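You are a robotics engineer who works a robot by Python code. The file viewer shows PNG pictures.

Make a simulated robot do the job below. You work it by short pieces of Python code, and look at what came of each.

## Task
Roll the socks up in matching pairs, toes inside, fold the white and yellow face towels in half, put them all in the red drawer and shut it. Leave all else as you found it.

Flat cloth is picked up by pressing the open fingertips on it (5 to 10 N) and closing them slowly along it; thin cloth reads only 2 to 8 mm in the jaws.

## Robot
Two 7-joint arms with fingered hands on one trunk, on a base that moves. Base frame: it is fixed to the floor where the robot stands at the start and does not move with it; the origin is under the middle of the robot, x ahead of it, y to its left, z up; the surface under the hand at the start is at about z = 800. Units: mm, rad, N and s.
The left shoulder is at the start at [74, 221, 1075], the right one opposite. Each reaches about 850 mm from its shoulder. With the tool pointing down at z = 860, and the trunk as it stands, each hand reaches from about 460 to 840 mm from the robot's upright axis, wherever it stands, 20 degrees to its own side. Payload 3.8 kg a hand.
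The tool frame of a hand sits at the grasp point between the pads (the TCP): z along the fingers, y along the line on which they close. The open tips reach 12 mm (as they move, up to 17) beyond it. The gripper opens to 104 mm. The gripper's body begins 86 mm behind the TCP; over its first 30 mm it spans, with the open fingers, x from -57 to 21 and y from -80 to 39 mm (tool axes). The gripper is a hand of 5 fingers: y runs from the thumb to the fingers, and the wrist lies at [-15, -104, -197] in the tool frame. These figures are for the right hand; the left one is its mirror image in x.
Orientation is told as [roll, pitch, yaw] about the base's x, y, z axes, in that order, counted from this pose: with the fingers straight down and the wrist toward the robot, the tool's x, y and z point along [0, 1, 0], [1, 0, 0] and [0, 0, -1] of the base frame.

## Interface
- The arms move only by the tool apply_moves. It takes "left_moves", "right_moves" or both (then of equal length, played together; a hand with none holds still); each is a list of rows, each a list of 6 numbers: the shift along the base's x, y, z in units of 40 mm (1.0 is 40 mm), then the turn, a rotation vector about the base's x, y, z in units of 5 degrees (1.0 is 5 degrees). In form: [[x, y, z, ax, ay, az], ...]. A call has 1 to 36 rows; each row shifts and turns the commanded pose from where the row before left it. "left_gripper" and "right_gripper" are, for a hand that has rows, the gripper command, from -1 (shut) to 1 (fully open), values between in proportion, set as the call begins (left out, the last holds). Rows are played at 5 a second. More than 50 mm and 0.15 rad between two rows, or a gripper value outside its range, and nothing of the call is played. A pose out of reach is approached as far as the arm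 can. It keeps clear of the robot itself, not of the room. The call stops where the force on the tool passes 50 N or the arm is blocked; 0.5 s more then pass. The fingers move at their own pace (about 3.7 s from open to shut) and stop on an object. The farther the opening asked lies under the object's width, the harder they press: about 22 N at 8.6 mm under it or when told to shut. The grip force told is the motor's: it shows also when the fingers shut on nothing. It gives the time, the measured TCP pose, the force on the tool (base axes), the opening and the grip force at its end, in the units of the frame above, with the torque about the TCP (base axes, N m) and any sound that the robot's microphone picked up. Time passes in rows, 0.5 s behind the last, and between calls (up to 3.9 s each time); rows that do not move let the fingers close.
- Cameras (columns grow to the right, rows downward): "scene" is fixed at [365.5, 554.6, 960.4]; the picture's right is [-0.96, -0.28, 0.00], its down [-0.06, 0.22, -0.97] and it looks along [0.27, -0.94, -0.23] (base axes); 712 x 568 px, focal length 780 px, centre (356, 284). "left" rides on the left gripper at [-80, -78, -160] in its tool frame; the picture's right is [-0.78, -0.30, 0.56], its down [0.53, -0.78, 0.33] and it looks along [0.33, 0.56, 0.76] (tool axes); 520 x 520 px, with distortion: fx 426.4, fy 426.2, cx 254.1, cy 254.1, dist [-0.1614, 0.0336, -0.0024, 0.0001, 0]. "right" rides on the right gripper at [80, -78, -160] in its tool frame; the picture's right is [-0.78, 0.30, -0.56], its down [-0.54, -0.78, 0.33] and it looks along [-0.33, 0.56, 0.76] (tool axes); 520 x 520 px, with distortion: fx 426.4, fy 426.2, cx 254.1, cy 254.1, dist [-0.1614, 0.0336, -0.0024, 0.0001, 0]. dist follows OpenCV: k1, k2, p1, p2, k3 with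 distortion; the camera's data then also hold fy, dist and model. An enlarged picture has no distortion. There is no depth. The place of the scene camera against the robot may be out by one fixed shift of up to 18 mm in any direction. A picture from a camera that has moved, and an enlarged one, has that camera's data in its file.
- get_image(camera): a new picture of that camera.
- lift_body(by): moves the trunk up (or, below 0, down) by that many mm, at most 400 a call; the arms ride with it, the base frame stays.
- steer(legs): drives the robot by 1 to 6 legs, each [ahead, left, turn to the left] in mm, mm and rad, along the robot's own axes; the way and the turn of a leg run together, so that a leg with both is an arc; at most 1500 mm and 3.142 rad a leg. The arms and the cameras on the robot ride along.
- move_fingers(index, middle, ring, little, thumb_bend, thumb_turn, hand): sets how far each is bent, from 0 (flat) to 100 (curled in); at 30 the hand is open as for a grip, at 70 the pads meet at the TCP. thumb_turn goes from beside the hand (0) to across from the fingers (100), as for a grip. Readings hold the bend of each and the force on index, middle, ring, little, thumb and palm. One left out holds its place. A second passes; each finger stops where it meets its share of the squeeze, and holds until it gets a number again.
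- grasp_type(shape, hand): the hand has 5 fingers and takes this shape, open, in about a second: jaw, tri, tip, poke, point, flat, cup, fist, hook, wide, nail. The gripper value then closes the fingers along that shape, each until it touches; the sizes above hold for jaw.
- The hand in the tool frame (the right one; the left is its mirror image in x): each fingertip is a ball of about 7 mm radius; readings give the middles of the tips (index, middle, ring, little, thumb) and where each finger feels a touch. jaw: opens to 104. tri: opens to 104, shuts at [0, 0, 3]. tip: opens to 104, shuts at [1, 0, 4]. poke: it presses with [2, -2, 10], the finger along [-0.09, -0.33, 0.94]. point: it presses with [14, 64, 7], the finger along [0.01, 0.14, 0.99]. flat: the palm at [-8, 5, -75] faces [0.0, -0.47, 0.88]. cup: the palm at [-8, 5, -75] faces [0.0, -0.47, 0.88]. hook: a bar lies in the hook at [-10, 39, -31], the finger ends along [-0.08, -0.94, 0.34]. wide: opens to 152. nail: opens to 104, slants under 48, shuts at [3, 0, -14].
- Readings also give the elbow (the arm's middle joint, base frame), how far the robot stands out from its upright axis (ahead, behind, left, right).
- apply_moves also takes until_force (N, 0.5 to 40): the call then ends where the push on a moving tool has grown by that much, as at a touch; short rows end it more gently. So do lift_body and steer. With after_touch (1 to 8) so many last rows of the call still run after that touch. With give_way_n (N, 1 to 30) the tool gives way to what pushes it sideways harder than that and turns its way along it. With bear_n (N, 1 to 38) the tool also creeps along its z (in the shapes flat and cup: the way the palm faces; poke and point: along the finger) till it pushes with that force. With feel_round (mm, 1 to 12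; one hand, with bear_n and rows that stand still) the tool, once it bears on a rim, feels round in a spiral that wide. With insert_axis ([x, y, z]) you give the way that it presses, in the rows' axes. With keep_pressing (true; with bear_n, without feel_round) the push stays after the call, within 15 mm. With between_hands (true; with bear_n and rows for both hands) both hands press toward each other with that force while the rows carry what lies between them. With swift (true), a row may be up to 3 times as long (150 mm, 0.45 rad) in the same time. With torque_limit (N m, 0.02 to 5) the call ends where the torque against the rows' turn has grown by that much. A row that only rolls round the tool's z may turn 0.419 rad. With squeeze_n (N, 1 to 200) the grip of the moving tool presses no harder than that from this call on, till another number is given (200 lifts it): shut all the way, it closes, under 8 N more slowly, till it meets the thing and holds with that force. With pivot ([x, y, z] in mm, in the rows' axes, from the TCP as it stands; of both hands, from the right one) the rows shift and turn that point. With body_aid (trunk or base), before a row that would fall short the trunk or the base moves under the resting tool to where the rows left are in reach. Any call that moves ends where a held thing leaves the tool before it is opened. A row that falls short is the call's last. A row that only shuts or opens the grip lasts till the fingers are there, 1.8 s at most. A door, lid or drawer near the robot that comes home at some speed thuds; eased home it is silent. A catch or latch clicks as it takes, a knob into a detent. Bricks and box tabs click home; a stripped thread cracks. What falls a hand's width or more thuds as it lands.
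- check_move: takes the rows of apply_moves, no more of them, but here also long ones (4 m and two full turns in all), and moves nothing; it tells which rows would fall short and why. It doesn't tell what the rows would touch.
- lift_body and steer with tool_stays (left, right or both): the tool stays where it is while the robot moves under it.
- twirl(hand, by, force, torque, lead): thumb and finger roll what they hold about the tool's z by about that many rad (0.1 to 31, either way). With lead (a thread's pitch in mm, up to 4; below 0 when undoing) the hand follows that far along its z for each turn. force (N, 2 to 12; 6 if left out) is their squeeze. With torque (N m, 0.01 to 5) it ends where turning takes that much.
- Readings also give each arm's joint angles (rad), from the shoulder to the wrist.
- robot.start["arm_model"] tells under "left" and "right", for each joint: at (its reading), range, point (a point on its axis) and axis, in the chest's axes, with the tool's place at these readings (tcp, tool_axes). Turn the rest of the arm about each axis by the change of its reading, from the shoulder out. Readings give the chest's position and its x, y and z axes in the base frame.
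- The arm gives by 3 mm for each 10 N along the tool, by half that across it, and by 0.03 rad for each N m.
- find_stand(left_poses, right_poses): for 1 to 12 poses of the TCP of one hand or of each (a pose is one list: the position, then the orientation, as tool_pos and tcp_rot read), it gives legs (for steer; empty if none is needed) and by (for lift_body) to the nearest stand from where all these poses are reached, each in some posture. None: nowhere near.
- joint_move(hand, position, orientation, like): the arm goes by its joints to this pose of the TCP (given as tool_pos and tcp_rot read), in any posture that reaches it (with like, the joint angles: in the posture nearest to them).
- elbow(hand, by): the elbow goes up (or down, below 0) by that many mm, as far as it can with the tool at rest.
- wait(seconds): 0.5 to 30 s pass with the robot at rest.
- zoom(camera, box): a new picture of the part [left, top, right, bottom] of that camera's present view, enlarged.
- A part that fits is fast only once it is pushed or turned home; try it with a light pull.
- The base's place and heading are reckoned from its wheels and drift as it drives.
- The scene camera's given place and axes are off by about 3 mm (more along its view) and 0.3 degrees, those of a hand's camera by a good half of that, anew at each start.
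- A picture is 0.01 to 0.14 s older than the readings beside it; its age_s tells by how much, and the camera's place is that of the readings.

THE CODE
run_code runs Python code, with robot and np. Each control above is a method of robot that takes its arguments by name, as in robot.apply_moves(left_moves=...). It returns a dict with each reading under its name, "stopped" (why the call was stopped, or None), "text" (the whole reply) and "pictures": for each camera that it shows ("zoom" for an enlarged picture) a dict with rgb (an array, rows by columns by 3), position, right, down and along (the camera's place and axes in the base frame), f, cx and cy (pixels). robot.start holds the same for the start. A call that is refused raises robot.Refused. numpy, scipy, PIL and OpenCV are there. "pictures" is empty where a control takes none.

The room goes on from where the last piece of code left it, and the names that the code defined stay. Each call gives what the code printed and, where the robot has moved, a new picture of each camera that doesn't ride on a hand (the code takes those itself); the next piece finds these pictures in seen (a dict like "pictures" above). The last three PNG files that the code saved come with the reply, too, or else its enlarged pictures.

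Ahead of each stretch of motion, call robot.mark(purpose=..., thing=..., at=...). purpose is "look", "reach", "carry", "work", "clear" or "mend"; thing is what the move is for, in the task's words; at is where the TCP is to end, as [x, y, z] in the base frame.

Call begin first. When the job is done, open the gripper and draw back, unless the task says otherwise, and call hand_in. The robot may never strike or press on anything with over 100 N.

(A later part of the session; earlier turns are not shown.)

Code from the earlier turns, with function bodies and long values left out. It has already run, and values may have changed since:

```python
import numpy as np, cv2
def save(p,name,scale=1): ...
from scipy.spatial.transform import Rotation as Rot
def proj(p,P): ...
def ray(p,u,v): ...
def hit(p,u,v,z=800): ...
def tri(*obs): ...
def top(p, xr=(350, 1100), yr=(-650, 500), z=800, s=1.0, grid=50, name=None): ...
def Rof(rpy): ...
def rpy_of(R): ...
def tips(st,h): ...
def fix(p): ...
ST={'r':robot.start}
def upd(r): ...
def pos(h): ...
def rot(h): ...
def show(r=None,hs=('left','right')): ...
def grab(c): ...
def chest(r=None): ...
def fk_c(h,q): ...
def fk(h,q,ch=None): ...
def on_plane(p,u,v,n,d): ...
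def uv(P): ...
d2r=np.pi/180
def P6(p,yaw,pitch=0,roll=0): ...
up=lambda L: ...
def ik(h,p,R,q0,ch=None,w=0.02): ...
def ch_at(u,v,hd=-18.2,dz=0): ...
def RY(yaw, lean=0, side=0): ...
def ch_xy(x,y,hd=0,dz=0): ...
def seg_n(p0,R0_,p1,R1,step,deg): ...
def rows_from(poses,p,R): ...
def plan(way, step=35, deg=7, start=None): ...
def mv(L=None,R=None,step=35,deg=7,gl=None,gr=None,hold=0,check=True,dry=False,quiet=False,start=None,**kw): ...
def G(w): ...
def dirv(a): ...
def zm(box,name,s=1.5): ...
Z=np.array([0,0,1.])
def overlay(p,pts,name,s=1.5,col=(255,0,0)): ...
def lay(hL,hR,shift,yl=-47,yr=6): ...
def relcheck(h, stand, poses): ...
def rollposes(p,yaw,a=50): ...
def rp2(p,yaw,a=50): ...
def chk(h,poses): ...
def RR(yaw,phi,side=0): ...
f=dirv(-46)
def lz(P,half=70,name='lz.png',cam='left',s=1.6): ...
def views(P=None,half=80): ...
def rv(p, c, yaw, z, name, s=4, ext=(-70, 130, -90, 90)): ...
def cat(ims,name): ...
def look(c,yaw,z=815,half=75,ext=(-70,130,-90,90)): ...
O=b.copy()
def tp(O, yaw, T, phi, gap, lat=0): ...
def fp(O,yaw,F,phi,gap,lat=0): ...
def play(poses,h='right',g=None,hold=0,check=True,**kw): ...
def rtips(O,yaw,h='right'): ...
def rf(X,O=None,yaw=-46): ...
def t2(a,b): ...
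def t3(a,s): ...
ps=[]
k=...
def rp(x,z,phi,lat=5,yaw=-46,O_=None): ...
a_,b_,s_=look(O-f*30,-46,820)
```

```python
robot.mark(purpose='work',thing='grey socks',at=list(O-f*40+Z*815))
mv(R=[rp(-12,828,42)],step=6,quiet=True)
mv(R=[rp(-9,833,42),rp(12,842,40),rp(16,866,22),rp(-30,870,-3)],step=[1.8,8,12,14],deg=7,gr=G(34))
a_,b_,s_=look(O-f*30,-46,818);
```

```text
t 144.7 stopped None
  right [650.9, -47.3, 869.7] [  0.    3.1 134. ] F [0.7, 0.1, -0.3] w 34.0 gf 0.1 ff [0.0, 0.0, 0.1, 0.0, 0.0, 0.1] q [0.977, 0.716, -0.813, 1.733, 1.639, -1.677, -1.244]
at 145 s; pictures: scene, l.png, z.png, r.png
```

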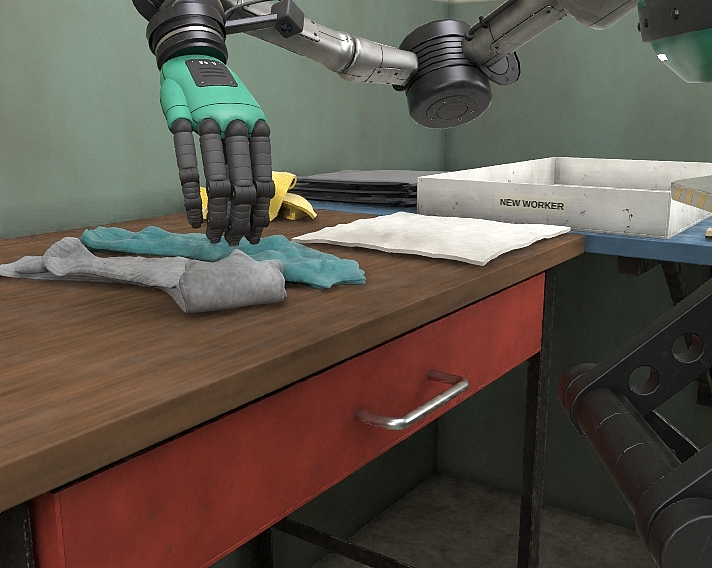

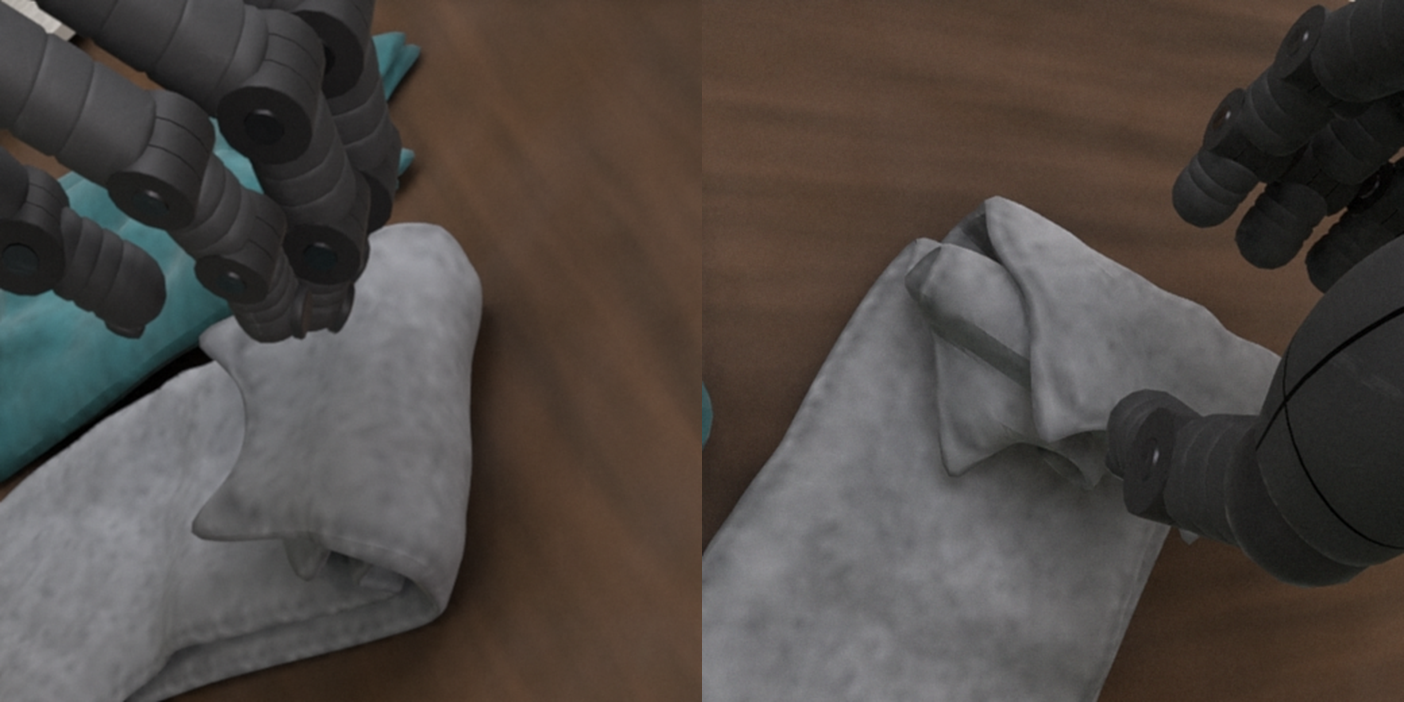

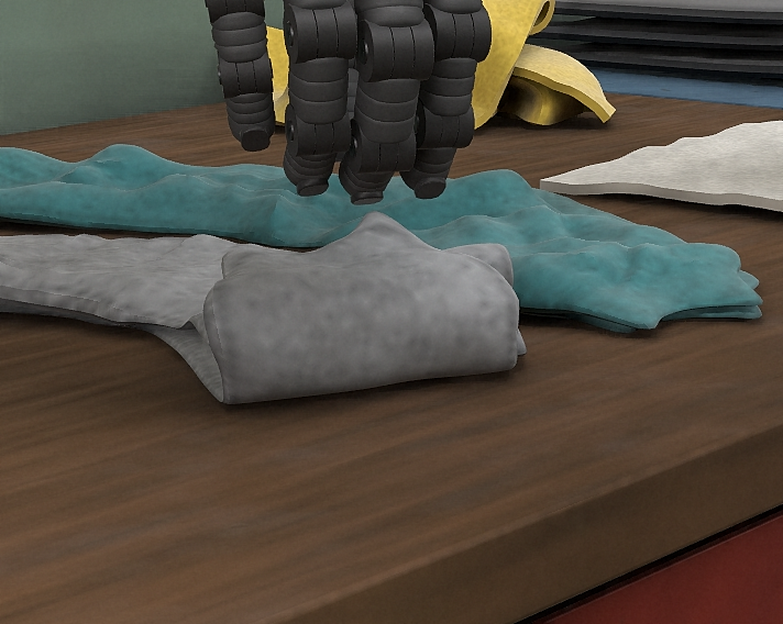

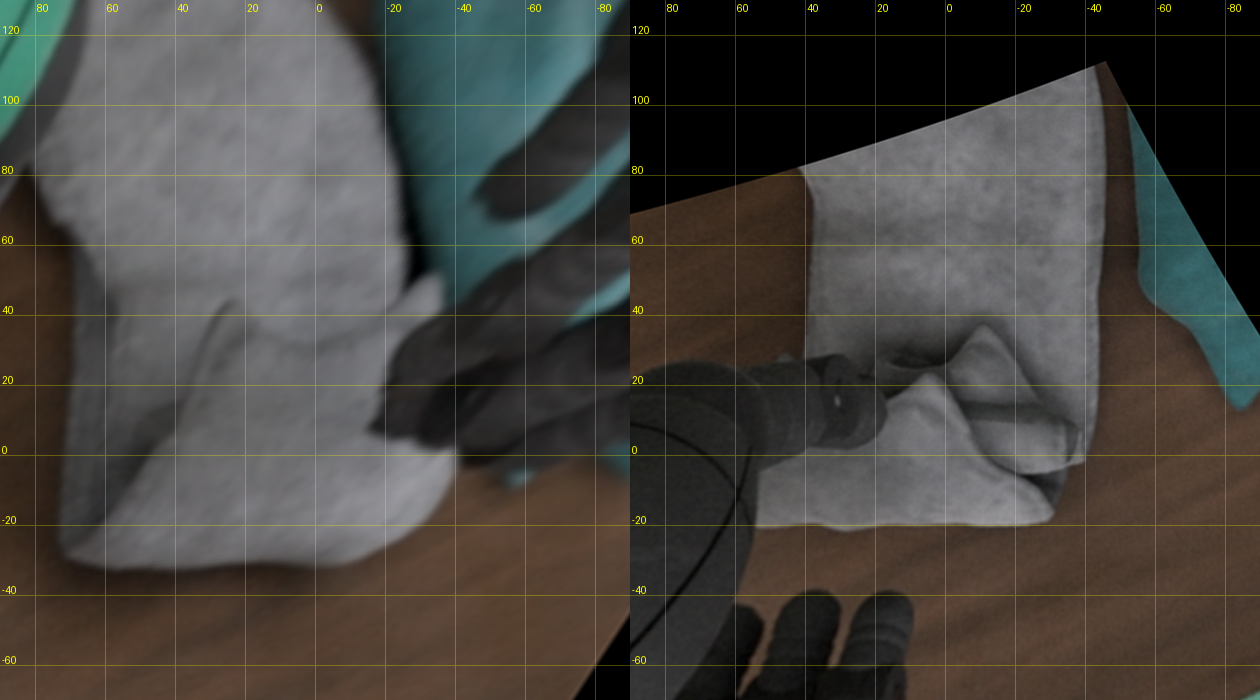

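```python
lat=6
mv(R=[fp(O,-46,(-64,842),-6,33,lat),fp(O,-46,(-66,808.3),-6,33,lat)],step=[12,6],deg=5)
print(rtips(O,-46))
lz(O-f*30+Z*818,60,'a.png','left',1.3)
B=[((-18,813.5),-6,27.4),((-18,813.5),-3,21.8),((-18,814),6,16.2),((-17,817),15,10.6),((-15,822),22,5),((-12,827),25,0)]
play([tp(O,-46,T,ph,g,lat) for T,ph,g in B],g=0,hold=2,squeeze_n=10)
print(rtips(O,-46))
a_,b_,s_=look(O-f*20,-46,822);
```

```text
t 146.8 stopped None
  right [642.9, -39.0, 815.9] [  0.2   5.8 134. ] F [0.9, -0.7, 4.8] w 34.3 gf 0.1 ff [0.1, 0.0, 0.0, 0.0, 0.1, 0.0] q [0.911, 0.691, -0.88, 1.721, 1.522, -1.595, -1.272]
[[-65.7  -0.  810.4]
 [-65.1  17.3 809.6]
 [-66.6  33.2 813.4]
 [-70.9  49.  824.5]
 [-15.9   5.4 816. ]]
Traceback (most recent call last):
  File "code52", line 7, in <module>
    play([tp(O,-46,T,ph,g,lat) for T,ph,g in B],g=0,hold=2,squeeze_n=10)
    ~~~~^^^^^^^^^^^^^^^^^^^^^^^^^^^^^^^^^^^^^^^^^^^^^^^^^^^^^^^^^^^^^^^^
  File "code46", line 15, in play
    r=upd(robot.apply_moves(**{h+'_moves':rows},**kw));show(r,[h]);return r
          ~~~~~~~~~~~~~~~~~^^^^^^^^^^^^^^^^^^^^^^^^^^
Refused: row 3 steps farther than a row can; nothing moved
at 147 s; pictures: scene, a.png
```

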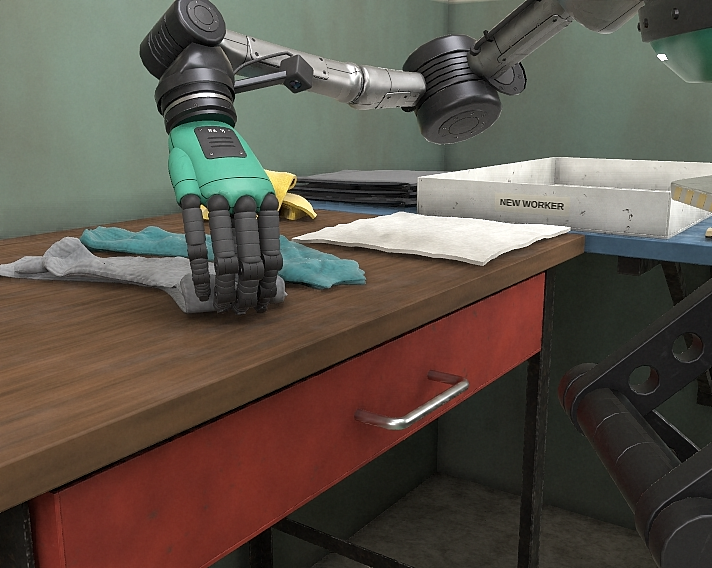

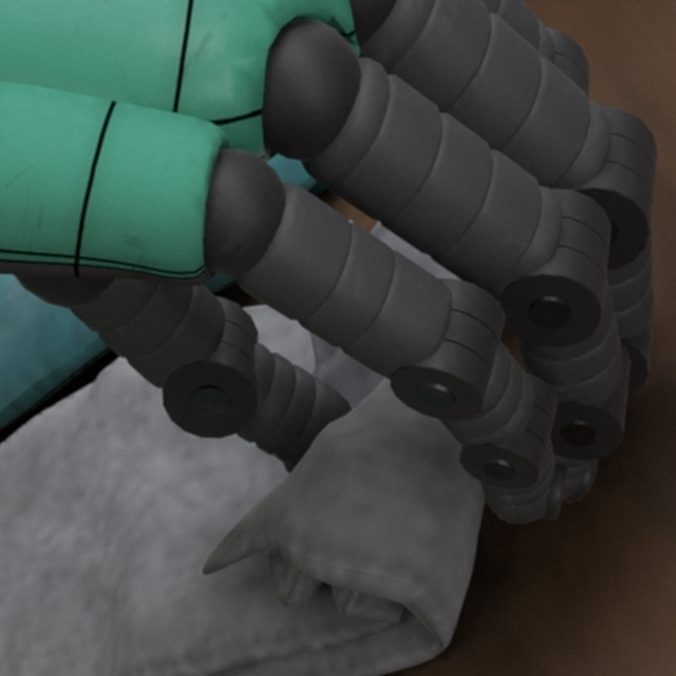

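```python
B=[((-16,816),-6,28.7),((-16,816),-1,23),((-16,816.5),7,17.4),((-15,819),15,11.8),((-13,823),22,6),((-10,828),26,0)]
play([tp(O,-46,T,ph,g,lat) for T,ph,g in B],g=0,hold=2,squeeze_n=10)
print(rtips(O,-46))
a_,b_,s_=look(O-f*20,-46,822);
```

```text
t 148.9 stopped None
  right [661.7, -58.7, 832.5] [ -0.3 -26.  134.1] F [0.1, -0.1, 0.4] w 0.0 gf 10.1 ff [0.0, 0.0, 0.0, 0.1, 0.0, 0.1] q [0.855, 0.651, -0.712, 1.314, 1.984, -1.73, -1.62]
[[-1.890e+01 -5.000e-01  8.302e+02]
 [-1.890e+01  1.800e+01  8.287e+02]
 [-1.490e+01  3.240e+01  8.315e+02]
 [-1.090e+01  4.870e+01  8.435e+02]
 [-5.100e+00  6.000e+00  8.232e+02]]
at 151 s; pictures: scene, l.png, z.png, r.png
```

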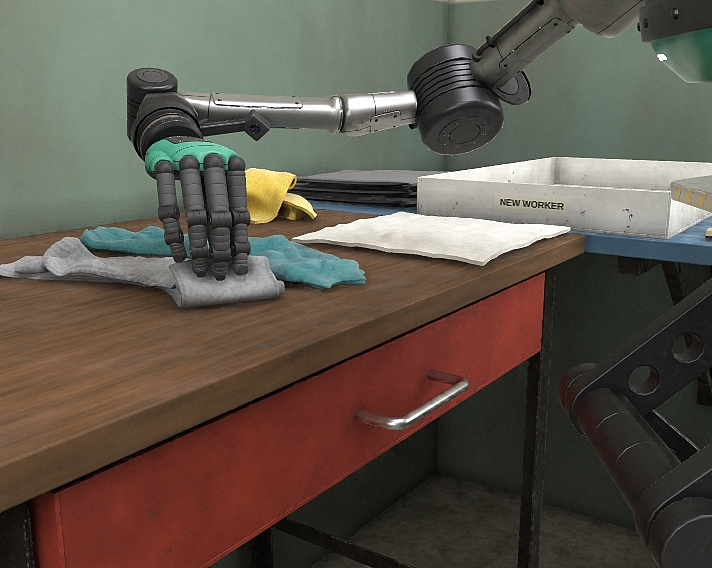

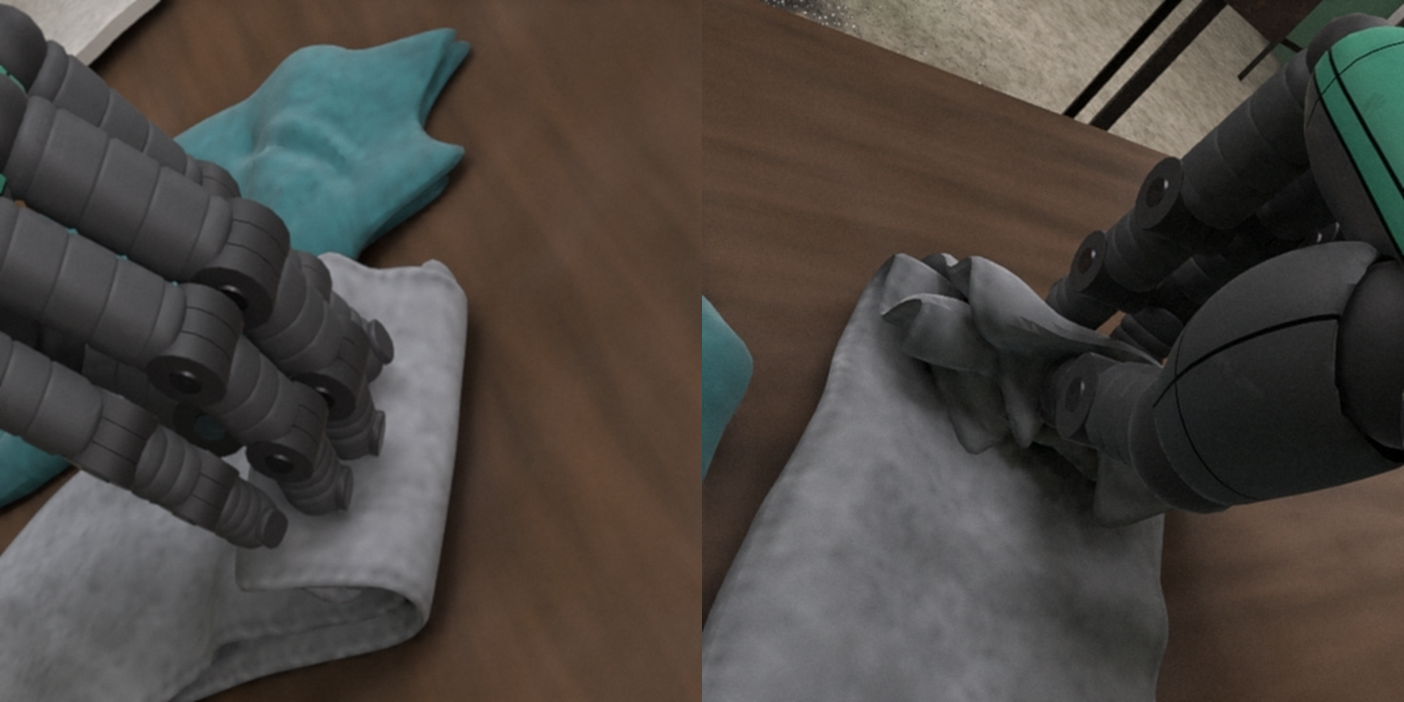

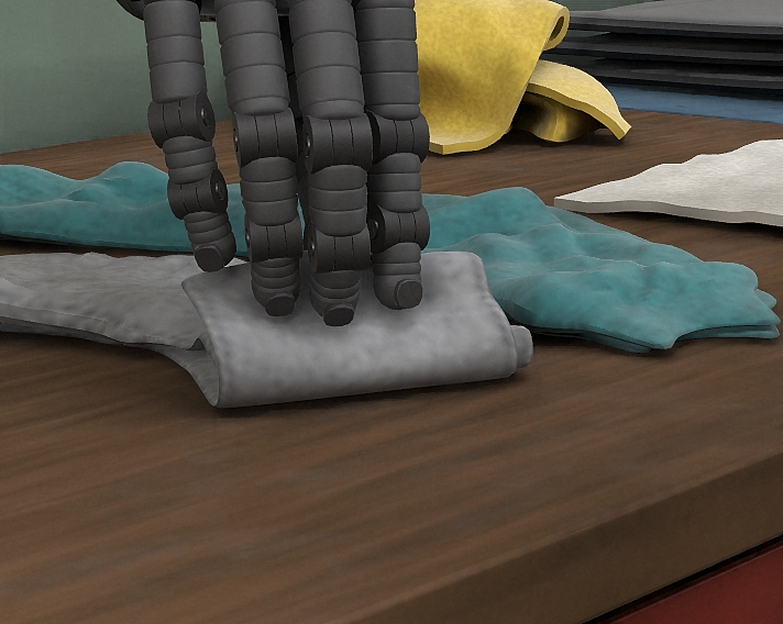

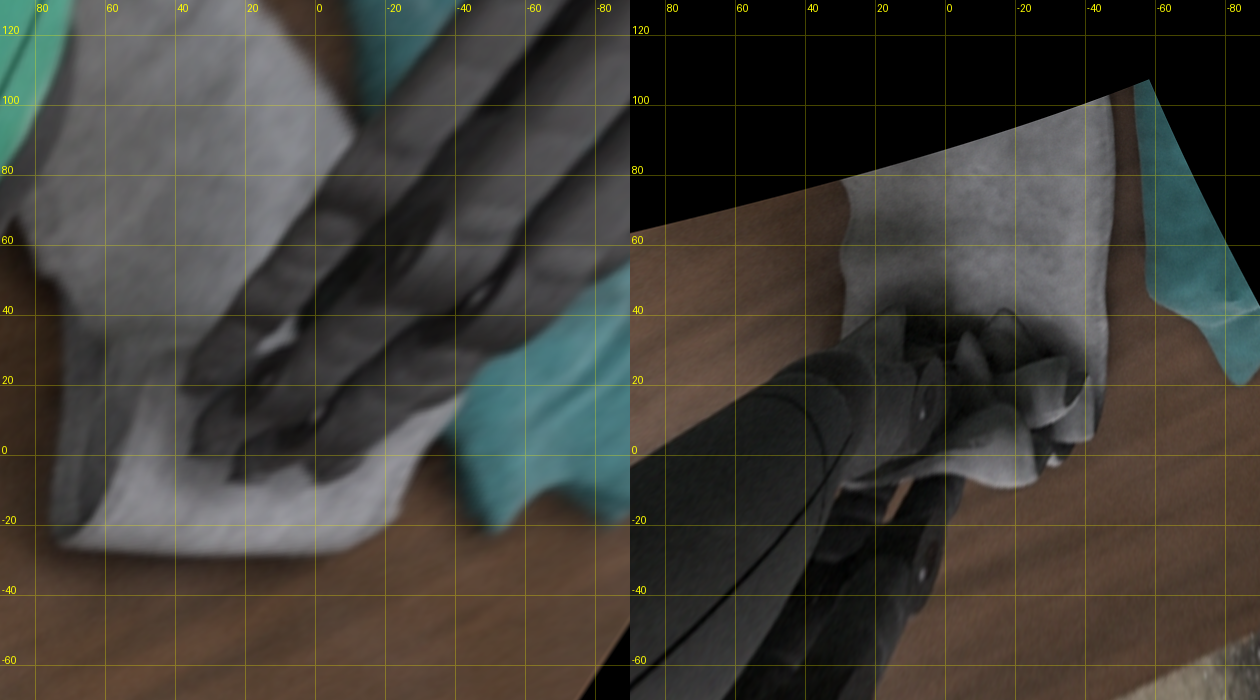

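```python
mv(R=[rp(8,837,35,lat),rp(24,833,42,lat),rp(31,829,43,lat)],step=[6,6,5],deg=4,hold=1)
a_,b_,s_=look(O+f*10,-46,820);
```

```text
t 156.2 stopped None
  right [693.5, -91.0, 829.4] [  0.4 -42.9 134.2] F [-0.1, 0.3, 0.8] w 0.0 gf 10.1 ff [0.0, 0.0, 0.0, 0.0, 0.0, 0.0] q [0.977, 0.494, -0.681, 0.754, 2.096, -2.014, -1.852]
at 157 s; pictures: scene, l.png, z.png, r.png
```

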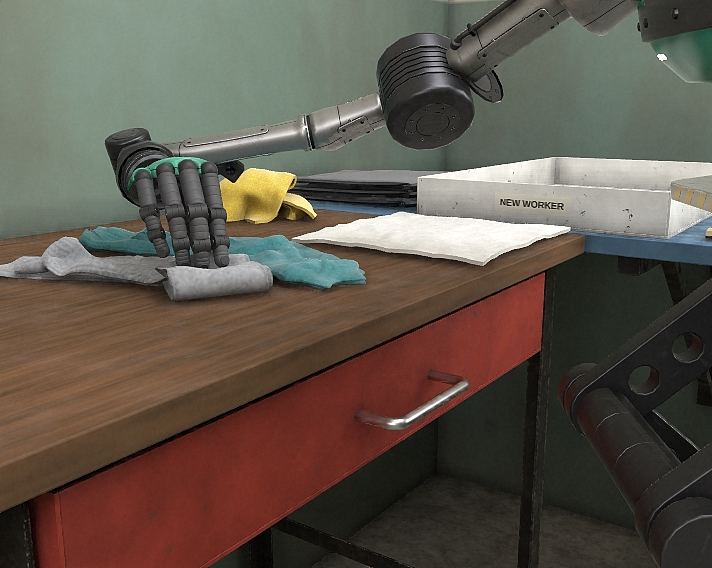

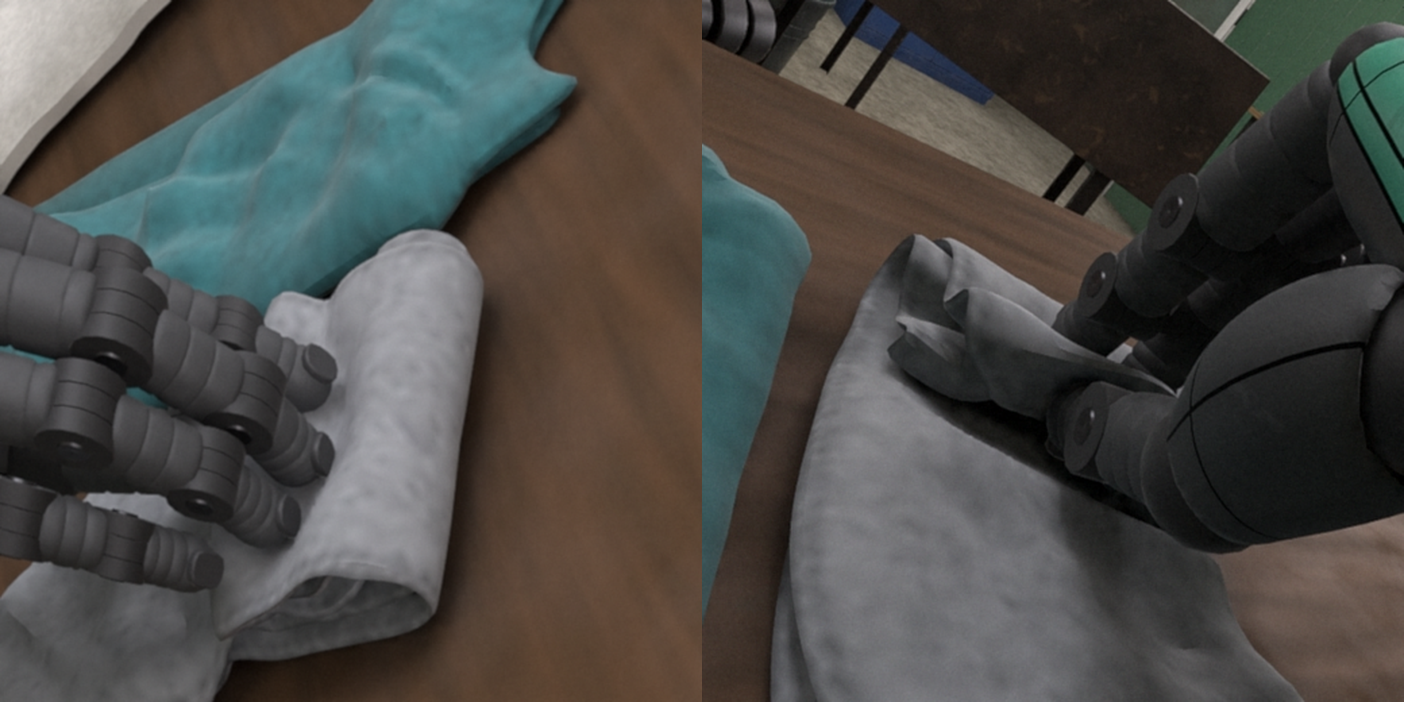

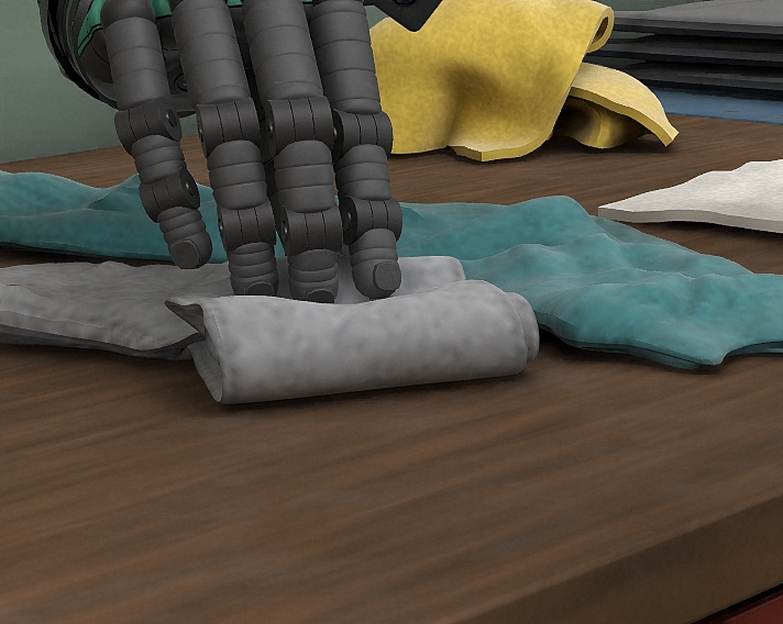

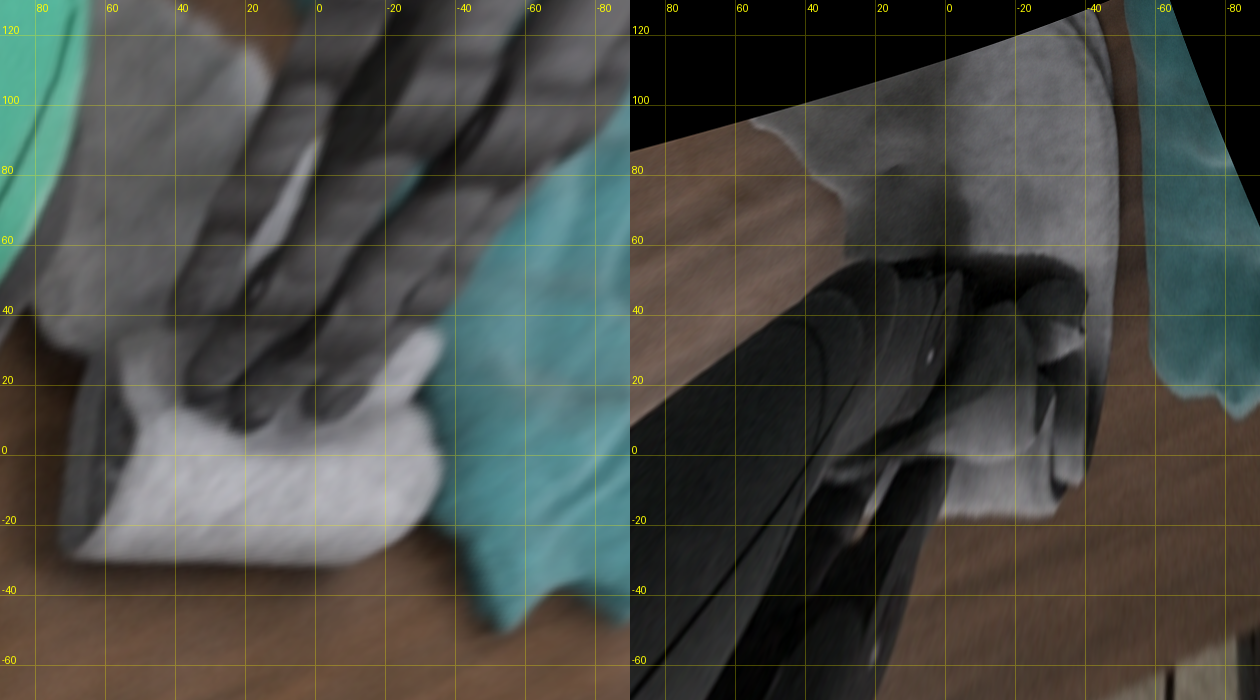

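```python
mv(R=[rp(33,834,41,lat),rp(48,848,33,lat),rp(44,868,16,lat),rp(10,872,-3,lat)],step=[1.8,8,12,14],deg=7,gr=G(36))
a_,b_,s_=look(O+f*10,-46,820);
```

```text
t 159.4 stopped None
  right [679.0, -75.8, 871.6] [ -0.5   3.2 134. ] F [0.3, -0.4, -0.4] w 35.1 gf 0.1 ff [0.1, 0.0, 0.1, 0.0, 0.0, 0.0] q [1.009, 0.757, -0.813, 1.648, 1.672, -1.696, -1.347]
at 159 s; pictures: scene, l.png, z.png, r.png
```

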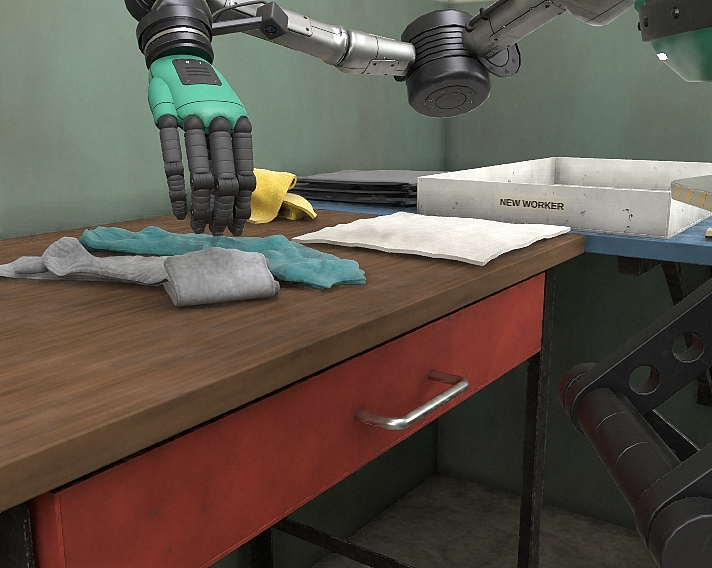

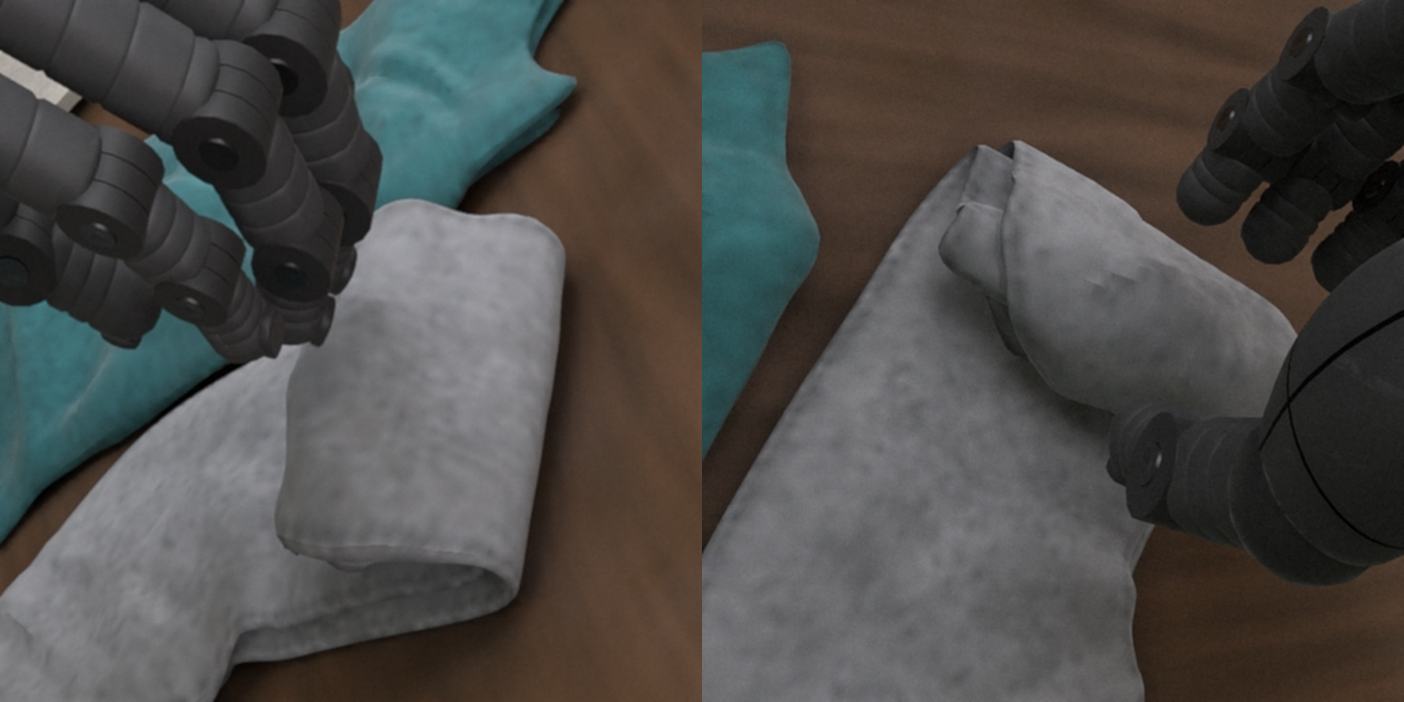

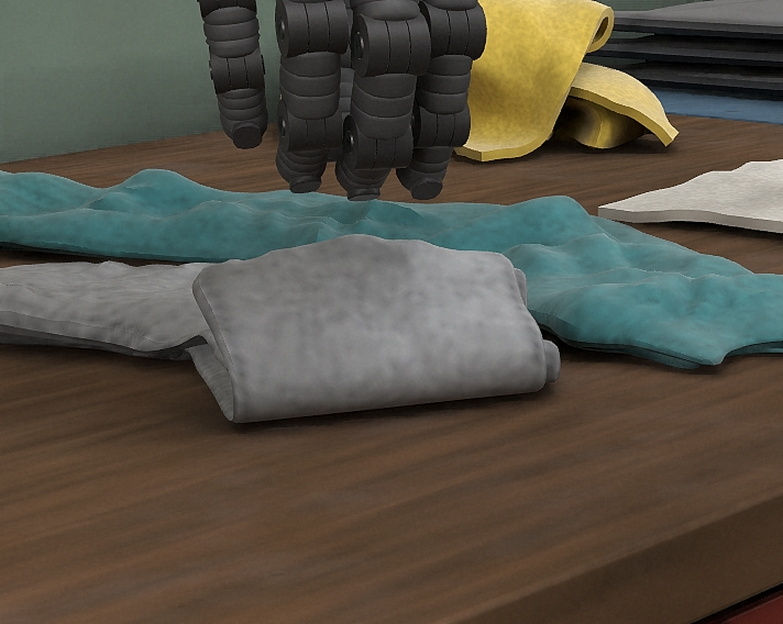

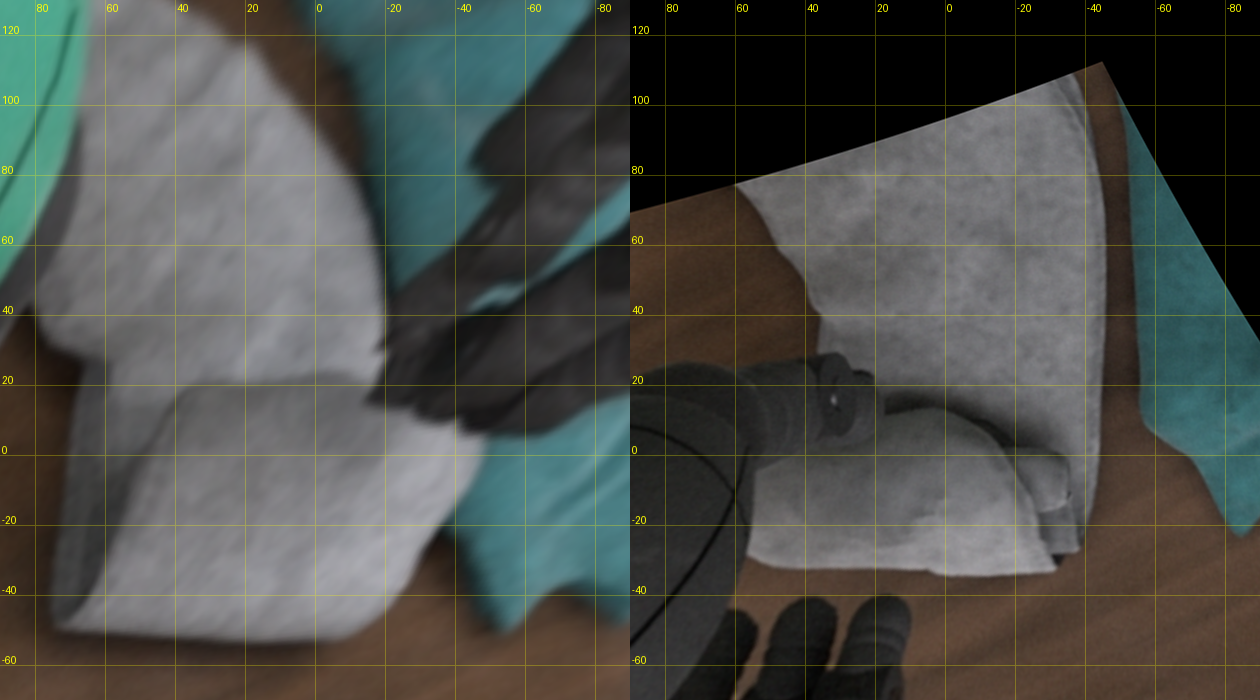

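```python
pl=grab('left');pr=grab('right');save(pl,'l.png',2);save(pr,'r.png',2)
print(ST['r']['stands out'],ST['r']['robot x, y, heading'])
z=zm([480,150,712,568],'z.png',1.3)
```

```text
[720.0, 360.0, 340.0, 490.0] [201.3, -33.3, 0.252]
at 159 s; pictures: l.png, r.png, z.png
```

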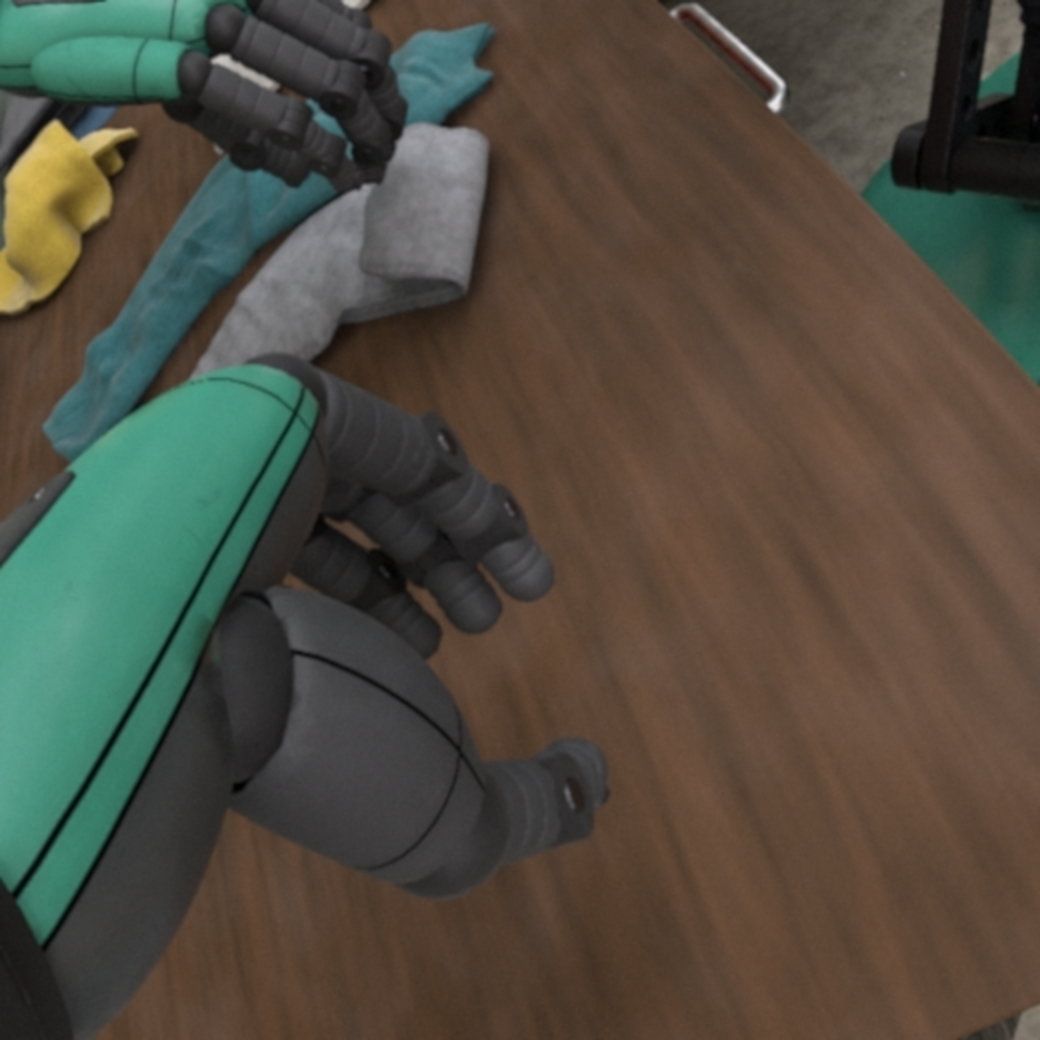

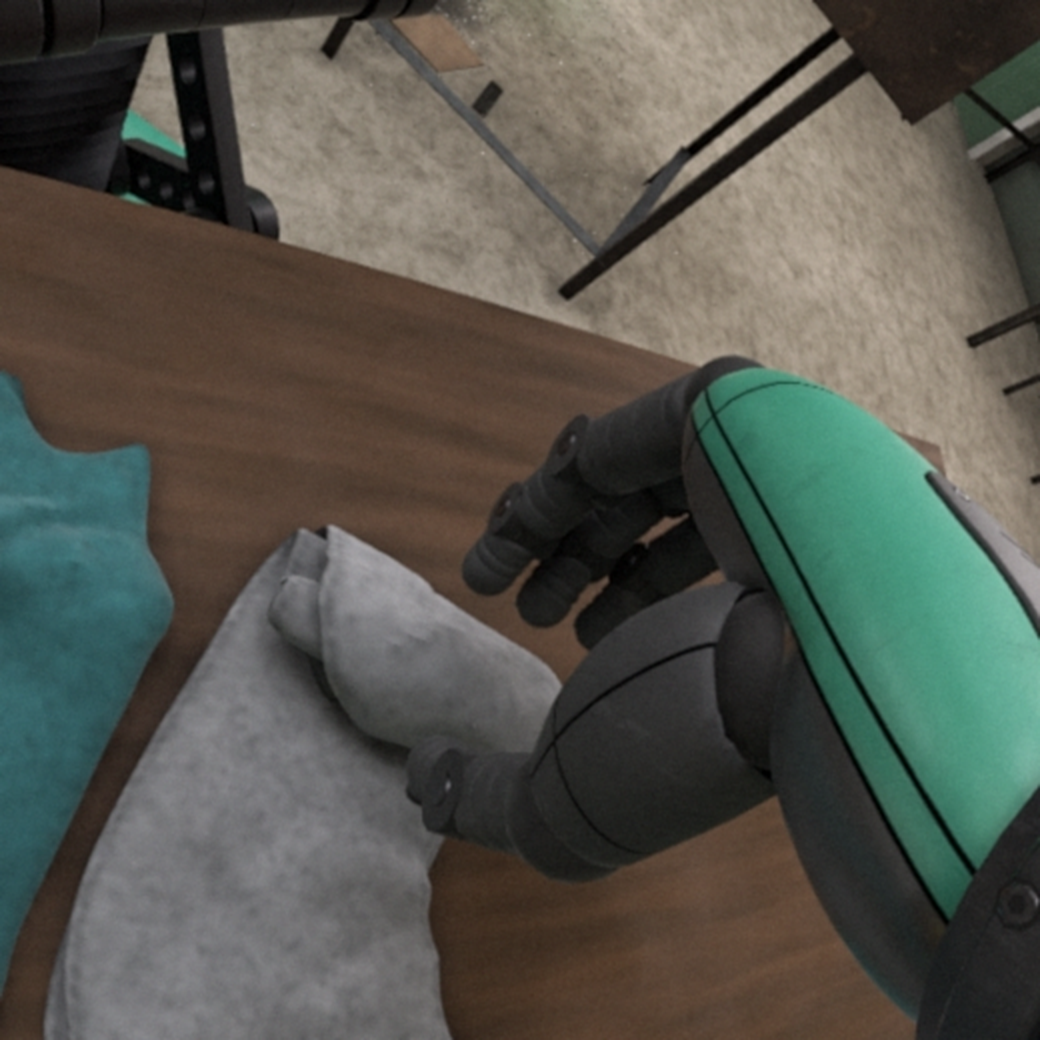

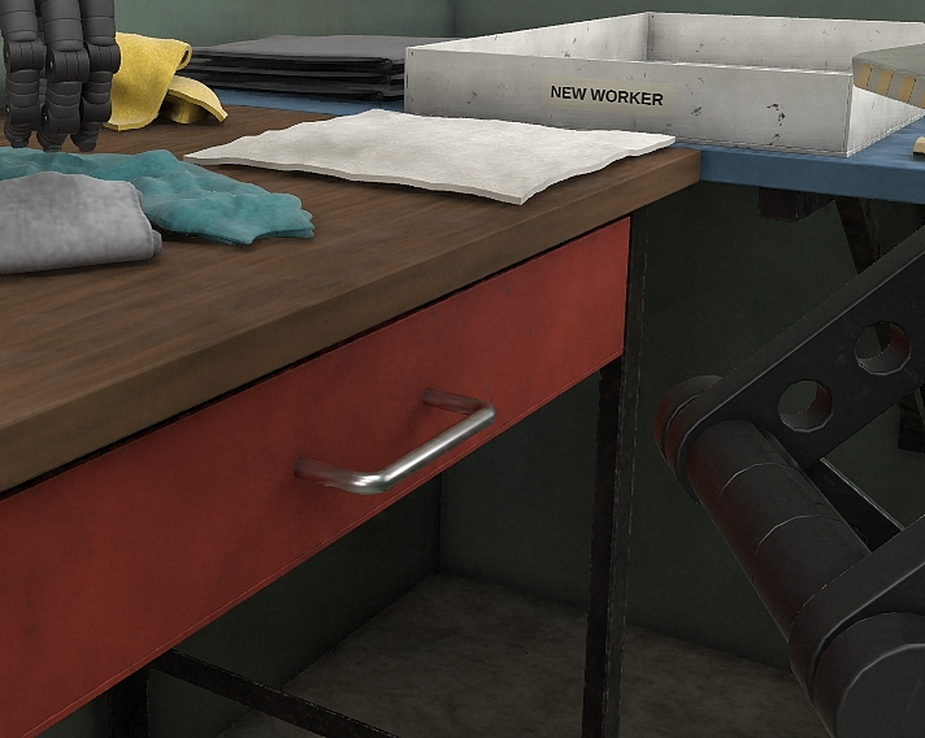

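```python
def torob(P):
    bx,by,bh=ST['r']['robot x, y, heading'];return (Rot.from_euler('z',-bh).as_matrix()@(np.asarray(P)-[bx,by,0])).round(0)
for zz in [200,300,400]:
    print(zz,[torob(hit(pl,u/2,v/2,zz)) for u,v in [(860,195),(885,163),(1020,57)]],[torob(hit(pr,u/2,v/2,zz)) for u,v in [(130,112),(185,150)]])
for zz in [400,500,600,700]:
    print('bar',zz,torob(hit(pl,905/2,155/2,zz)),torob(hit(pr,265/2,210/2,zz)))
print('knee',torob(tri((z,690/1.3,430/1.3),(pr,0,25/2))[0]))
for yy in [-120,-100,-80]:
    n_=dirv(14.4+90);print(torob(on_plane(z,655/1.3,430/1.3,n_,n_@np.array([201.3,-33.3,0])+yy)))
print('welding screen foot',hit(pr,563/2,295/2,0).round(0),hit(pr,330/2,55/2,0).round(0))
```

```text
200 [array([  10., -279.,  200.]), array([ -39., -267.,  200.]), array([-213., -163.,  200.])] [array([-161.,  210.,  200.]), array([-97., 249., 200.])]
300 [array([  76., -224.,  300.]), array([  33., -214.,  300.]), array([-121., -122.,  300.])] [array([-92., 153., 300.]), array([-36., 188., 300.])]
400 [array([ 142., -170.,  400.]), array([ 104., -160.,  400.]), array([-28., -81., 400.])] [array([-23.,  97., 400.]), array([ 25., 127., 400.])]
bar 400 [  93. -145.  400.] [102. 169. 400.]
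bar 500 [167. -94. 500.] [151. 101. 500.]
bar 600 [240. -43. 600.] [201.  33. 600.]
bar 700 [314.   8. 700.] [250. -34. 700.]
knee [ 141. -119.  723.]
[ 155. -120.  724.]
[ 160. -100.  732.]
[165. -80. 740.]
welding screen foot [172. 891.   0.] [-310.  573.    0.]
at 159 s; pictures: none, as the robot has not moved
```

```python
nP=np.array([0,-0.47,0.883]);eP=np.array([0,0.883,0.47])
def plate(P,yaw,c,pitch=0,xo=18):
    R=RY(yaw,-28+pitch);q=np.array([xo,5,-75.])+eP*c+nP*9
    return (np.array(P,float)-R@q,R)
def rotabout(pose,C,a):
    Rz=Rot.from_euler('z',a*d2r).as_matrix();C=np.array([C[0],C[1],0.]);return (C+Rz@(pose[0]-C),Rz@pose[1])
for stand in [(182,-102,-18),(195,-70,-10)]:
  for off in [np.array([0,0,0.]),np.array([-45,-120,0.])]:
    p0_=plate(np.array([668,-66,830])+off,-71,105);C=np.array([769,31,0])+off
    ps=[(p0_[0]+Z*40,p0_[1]),p0_]+[rotabout(p0_,C,a) for a in [25,50,75,100]]
    p1=plate(np.array([779,-109,845])+off,5,105)
    ps2=[p1]+[(p1[0]+dirv(5)*d,p1[1]) for d in [80,160,240,300]]
    print(stand,off,relcheck('left',stand,ps),'|',relcheck('left',stand,ps2))
```

```text
(182, -102, -18) [0. 0. 0.] every row is in reach | every row is in reach
(182, -102, -18) [ -45. -120.    0.] every row is in reach | every row is in reach
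(195, -70, -10) [0. 0. 0.] every row is in reach | left hand would fall short: row 5 (row 5: the arm is stretched; short by 15.0 mm and 0.0 rad; the last pose is in reach with the trunk moved by -100.0 mm; with body_aid t
(195, -70, -10) [ -45. -120.    0.] left hand would fall short: row 6 (row 6: the arm would meet the other arm; short by 62.0 mm and 0.436 rad; the last pose is in reach with the trunk moved by -100.0 mm; w | left hand would fall short: row 2, 3, 4, 5 (row 2: the arm would meet the other arm; short by 39.0 mm and 0.0 rad; the last pose is in reach with the trunk moved by -150.
at 159 s; pictures: scene
```

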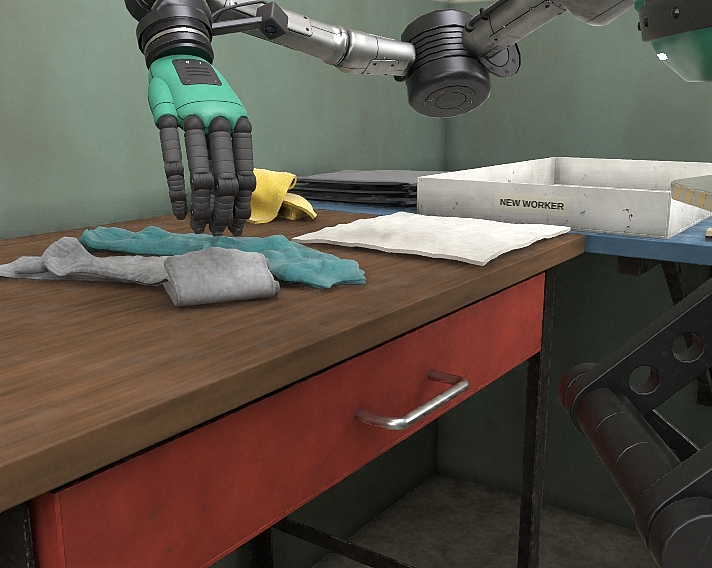

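```python
robot.mark(purpose='reach',thing='grey socks',at=[650,20,870])
r=upd(robot.steer(legs=[[-17,-69,-0.566]],tool_stays='left'));show(r);print(r['robot x, y, heading'],r['stands out'])
r=upd(robot.grasp_type(shape='flat',hand='left'));print(r['left_fingertips'],r['left_bend'])
T=np.array(r['left_fingertips'])-[8,5,-75];print((T@eP).round(1),(T@nP).round(1))
pl=grab('left');pr=grab('right');save(pl,'l.png',1.6);save(pr,'r.png',1.6)
```

```text
t 164.6 stopped None
  left [757.3, 186.1, 889.9] [   0.     0.3 -110.2] F [0.0, -0.5, -0.3] w 34.8 gf 0.1 ff [0.1, 0.0, 0.0, 0.1, 0.0, 0.1] q [1.005, 1.246, -0.778, 1.223, 1.974, -1.679, -1.667]
  right [559.8, -396.5, 871.3] [ -0.5   3.  101.3] F [0.2, -0.5, 0.1] w 35.1 gf 0.0 ff [0.0, 0.0, 0.1, 0.0, 0.0, 0.0] q [1.009, 0.757, -0.812, 1.644, 1.676, -1.696, -1.349]
[178.8, -98.1, -0.326] [570.0, 340.0, 610.0, 490.0]
[[-10.8, 93.9, -22.1], [11.0, 102.6, -15.9], [31.6, 89.9, -16.7], [52.9, 69.0, -29.3], [-47.6, 52.8, -45.6]] [2.0, 3.0, 7.0, 13.0, 34.0, 20.0]
[103.4 114.  102.4  78.   56. ] [ 4.9  6.3 11.6 10.3  3.5]
at 166 s; pictures: scene, l.png, r.png
```

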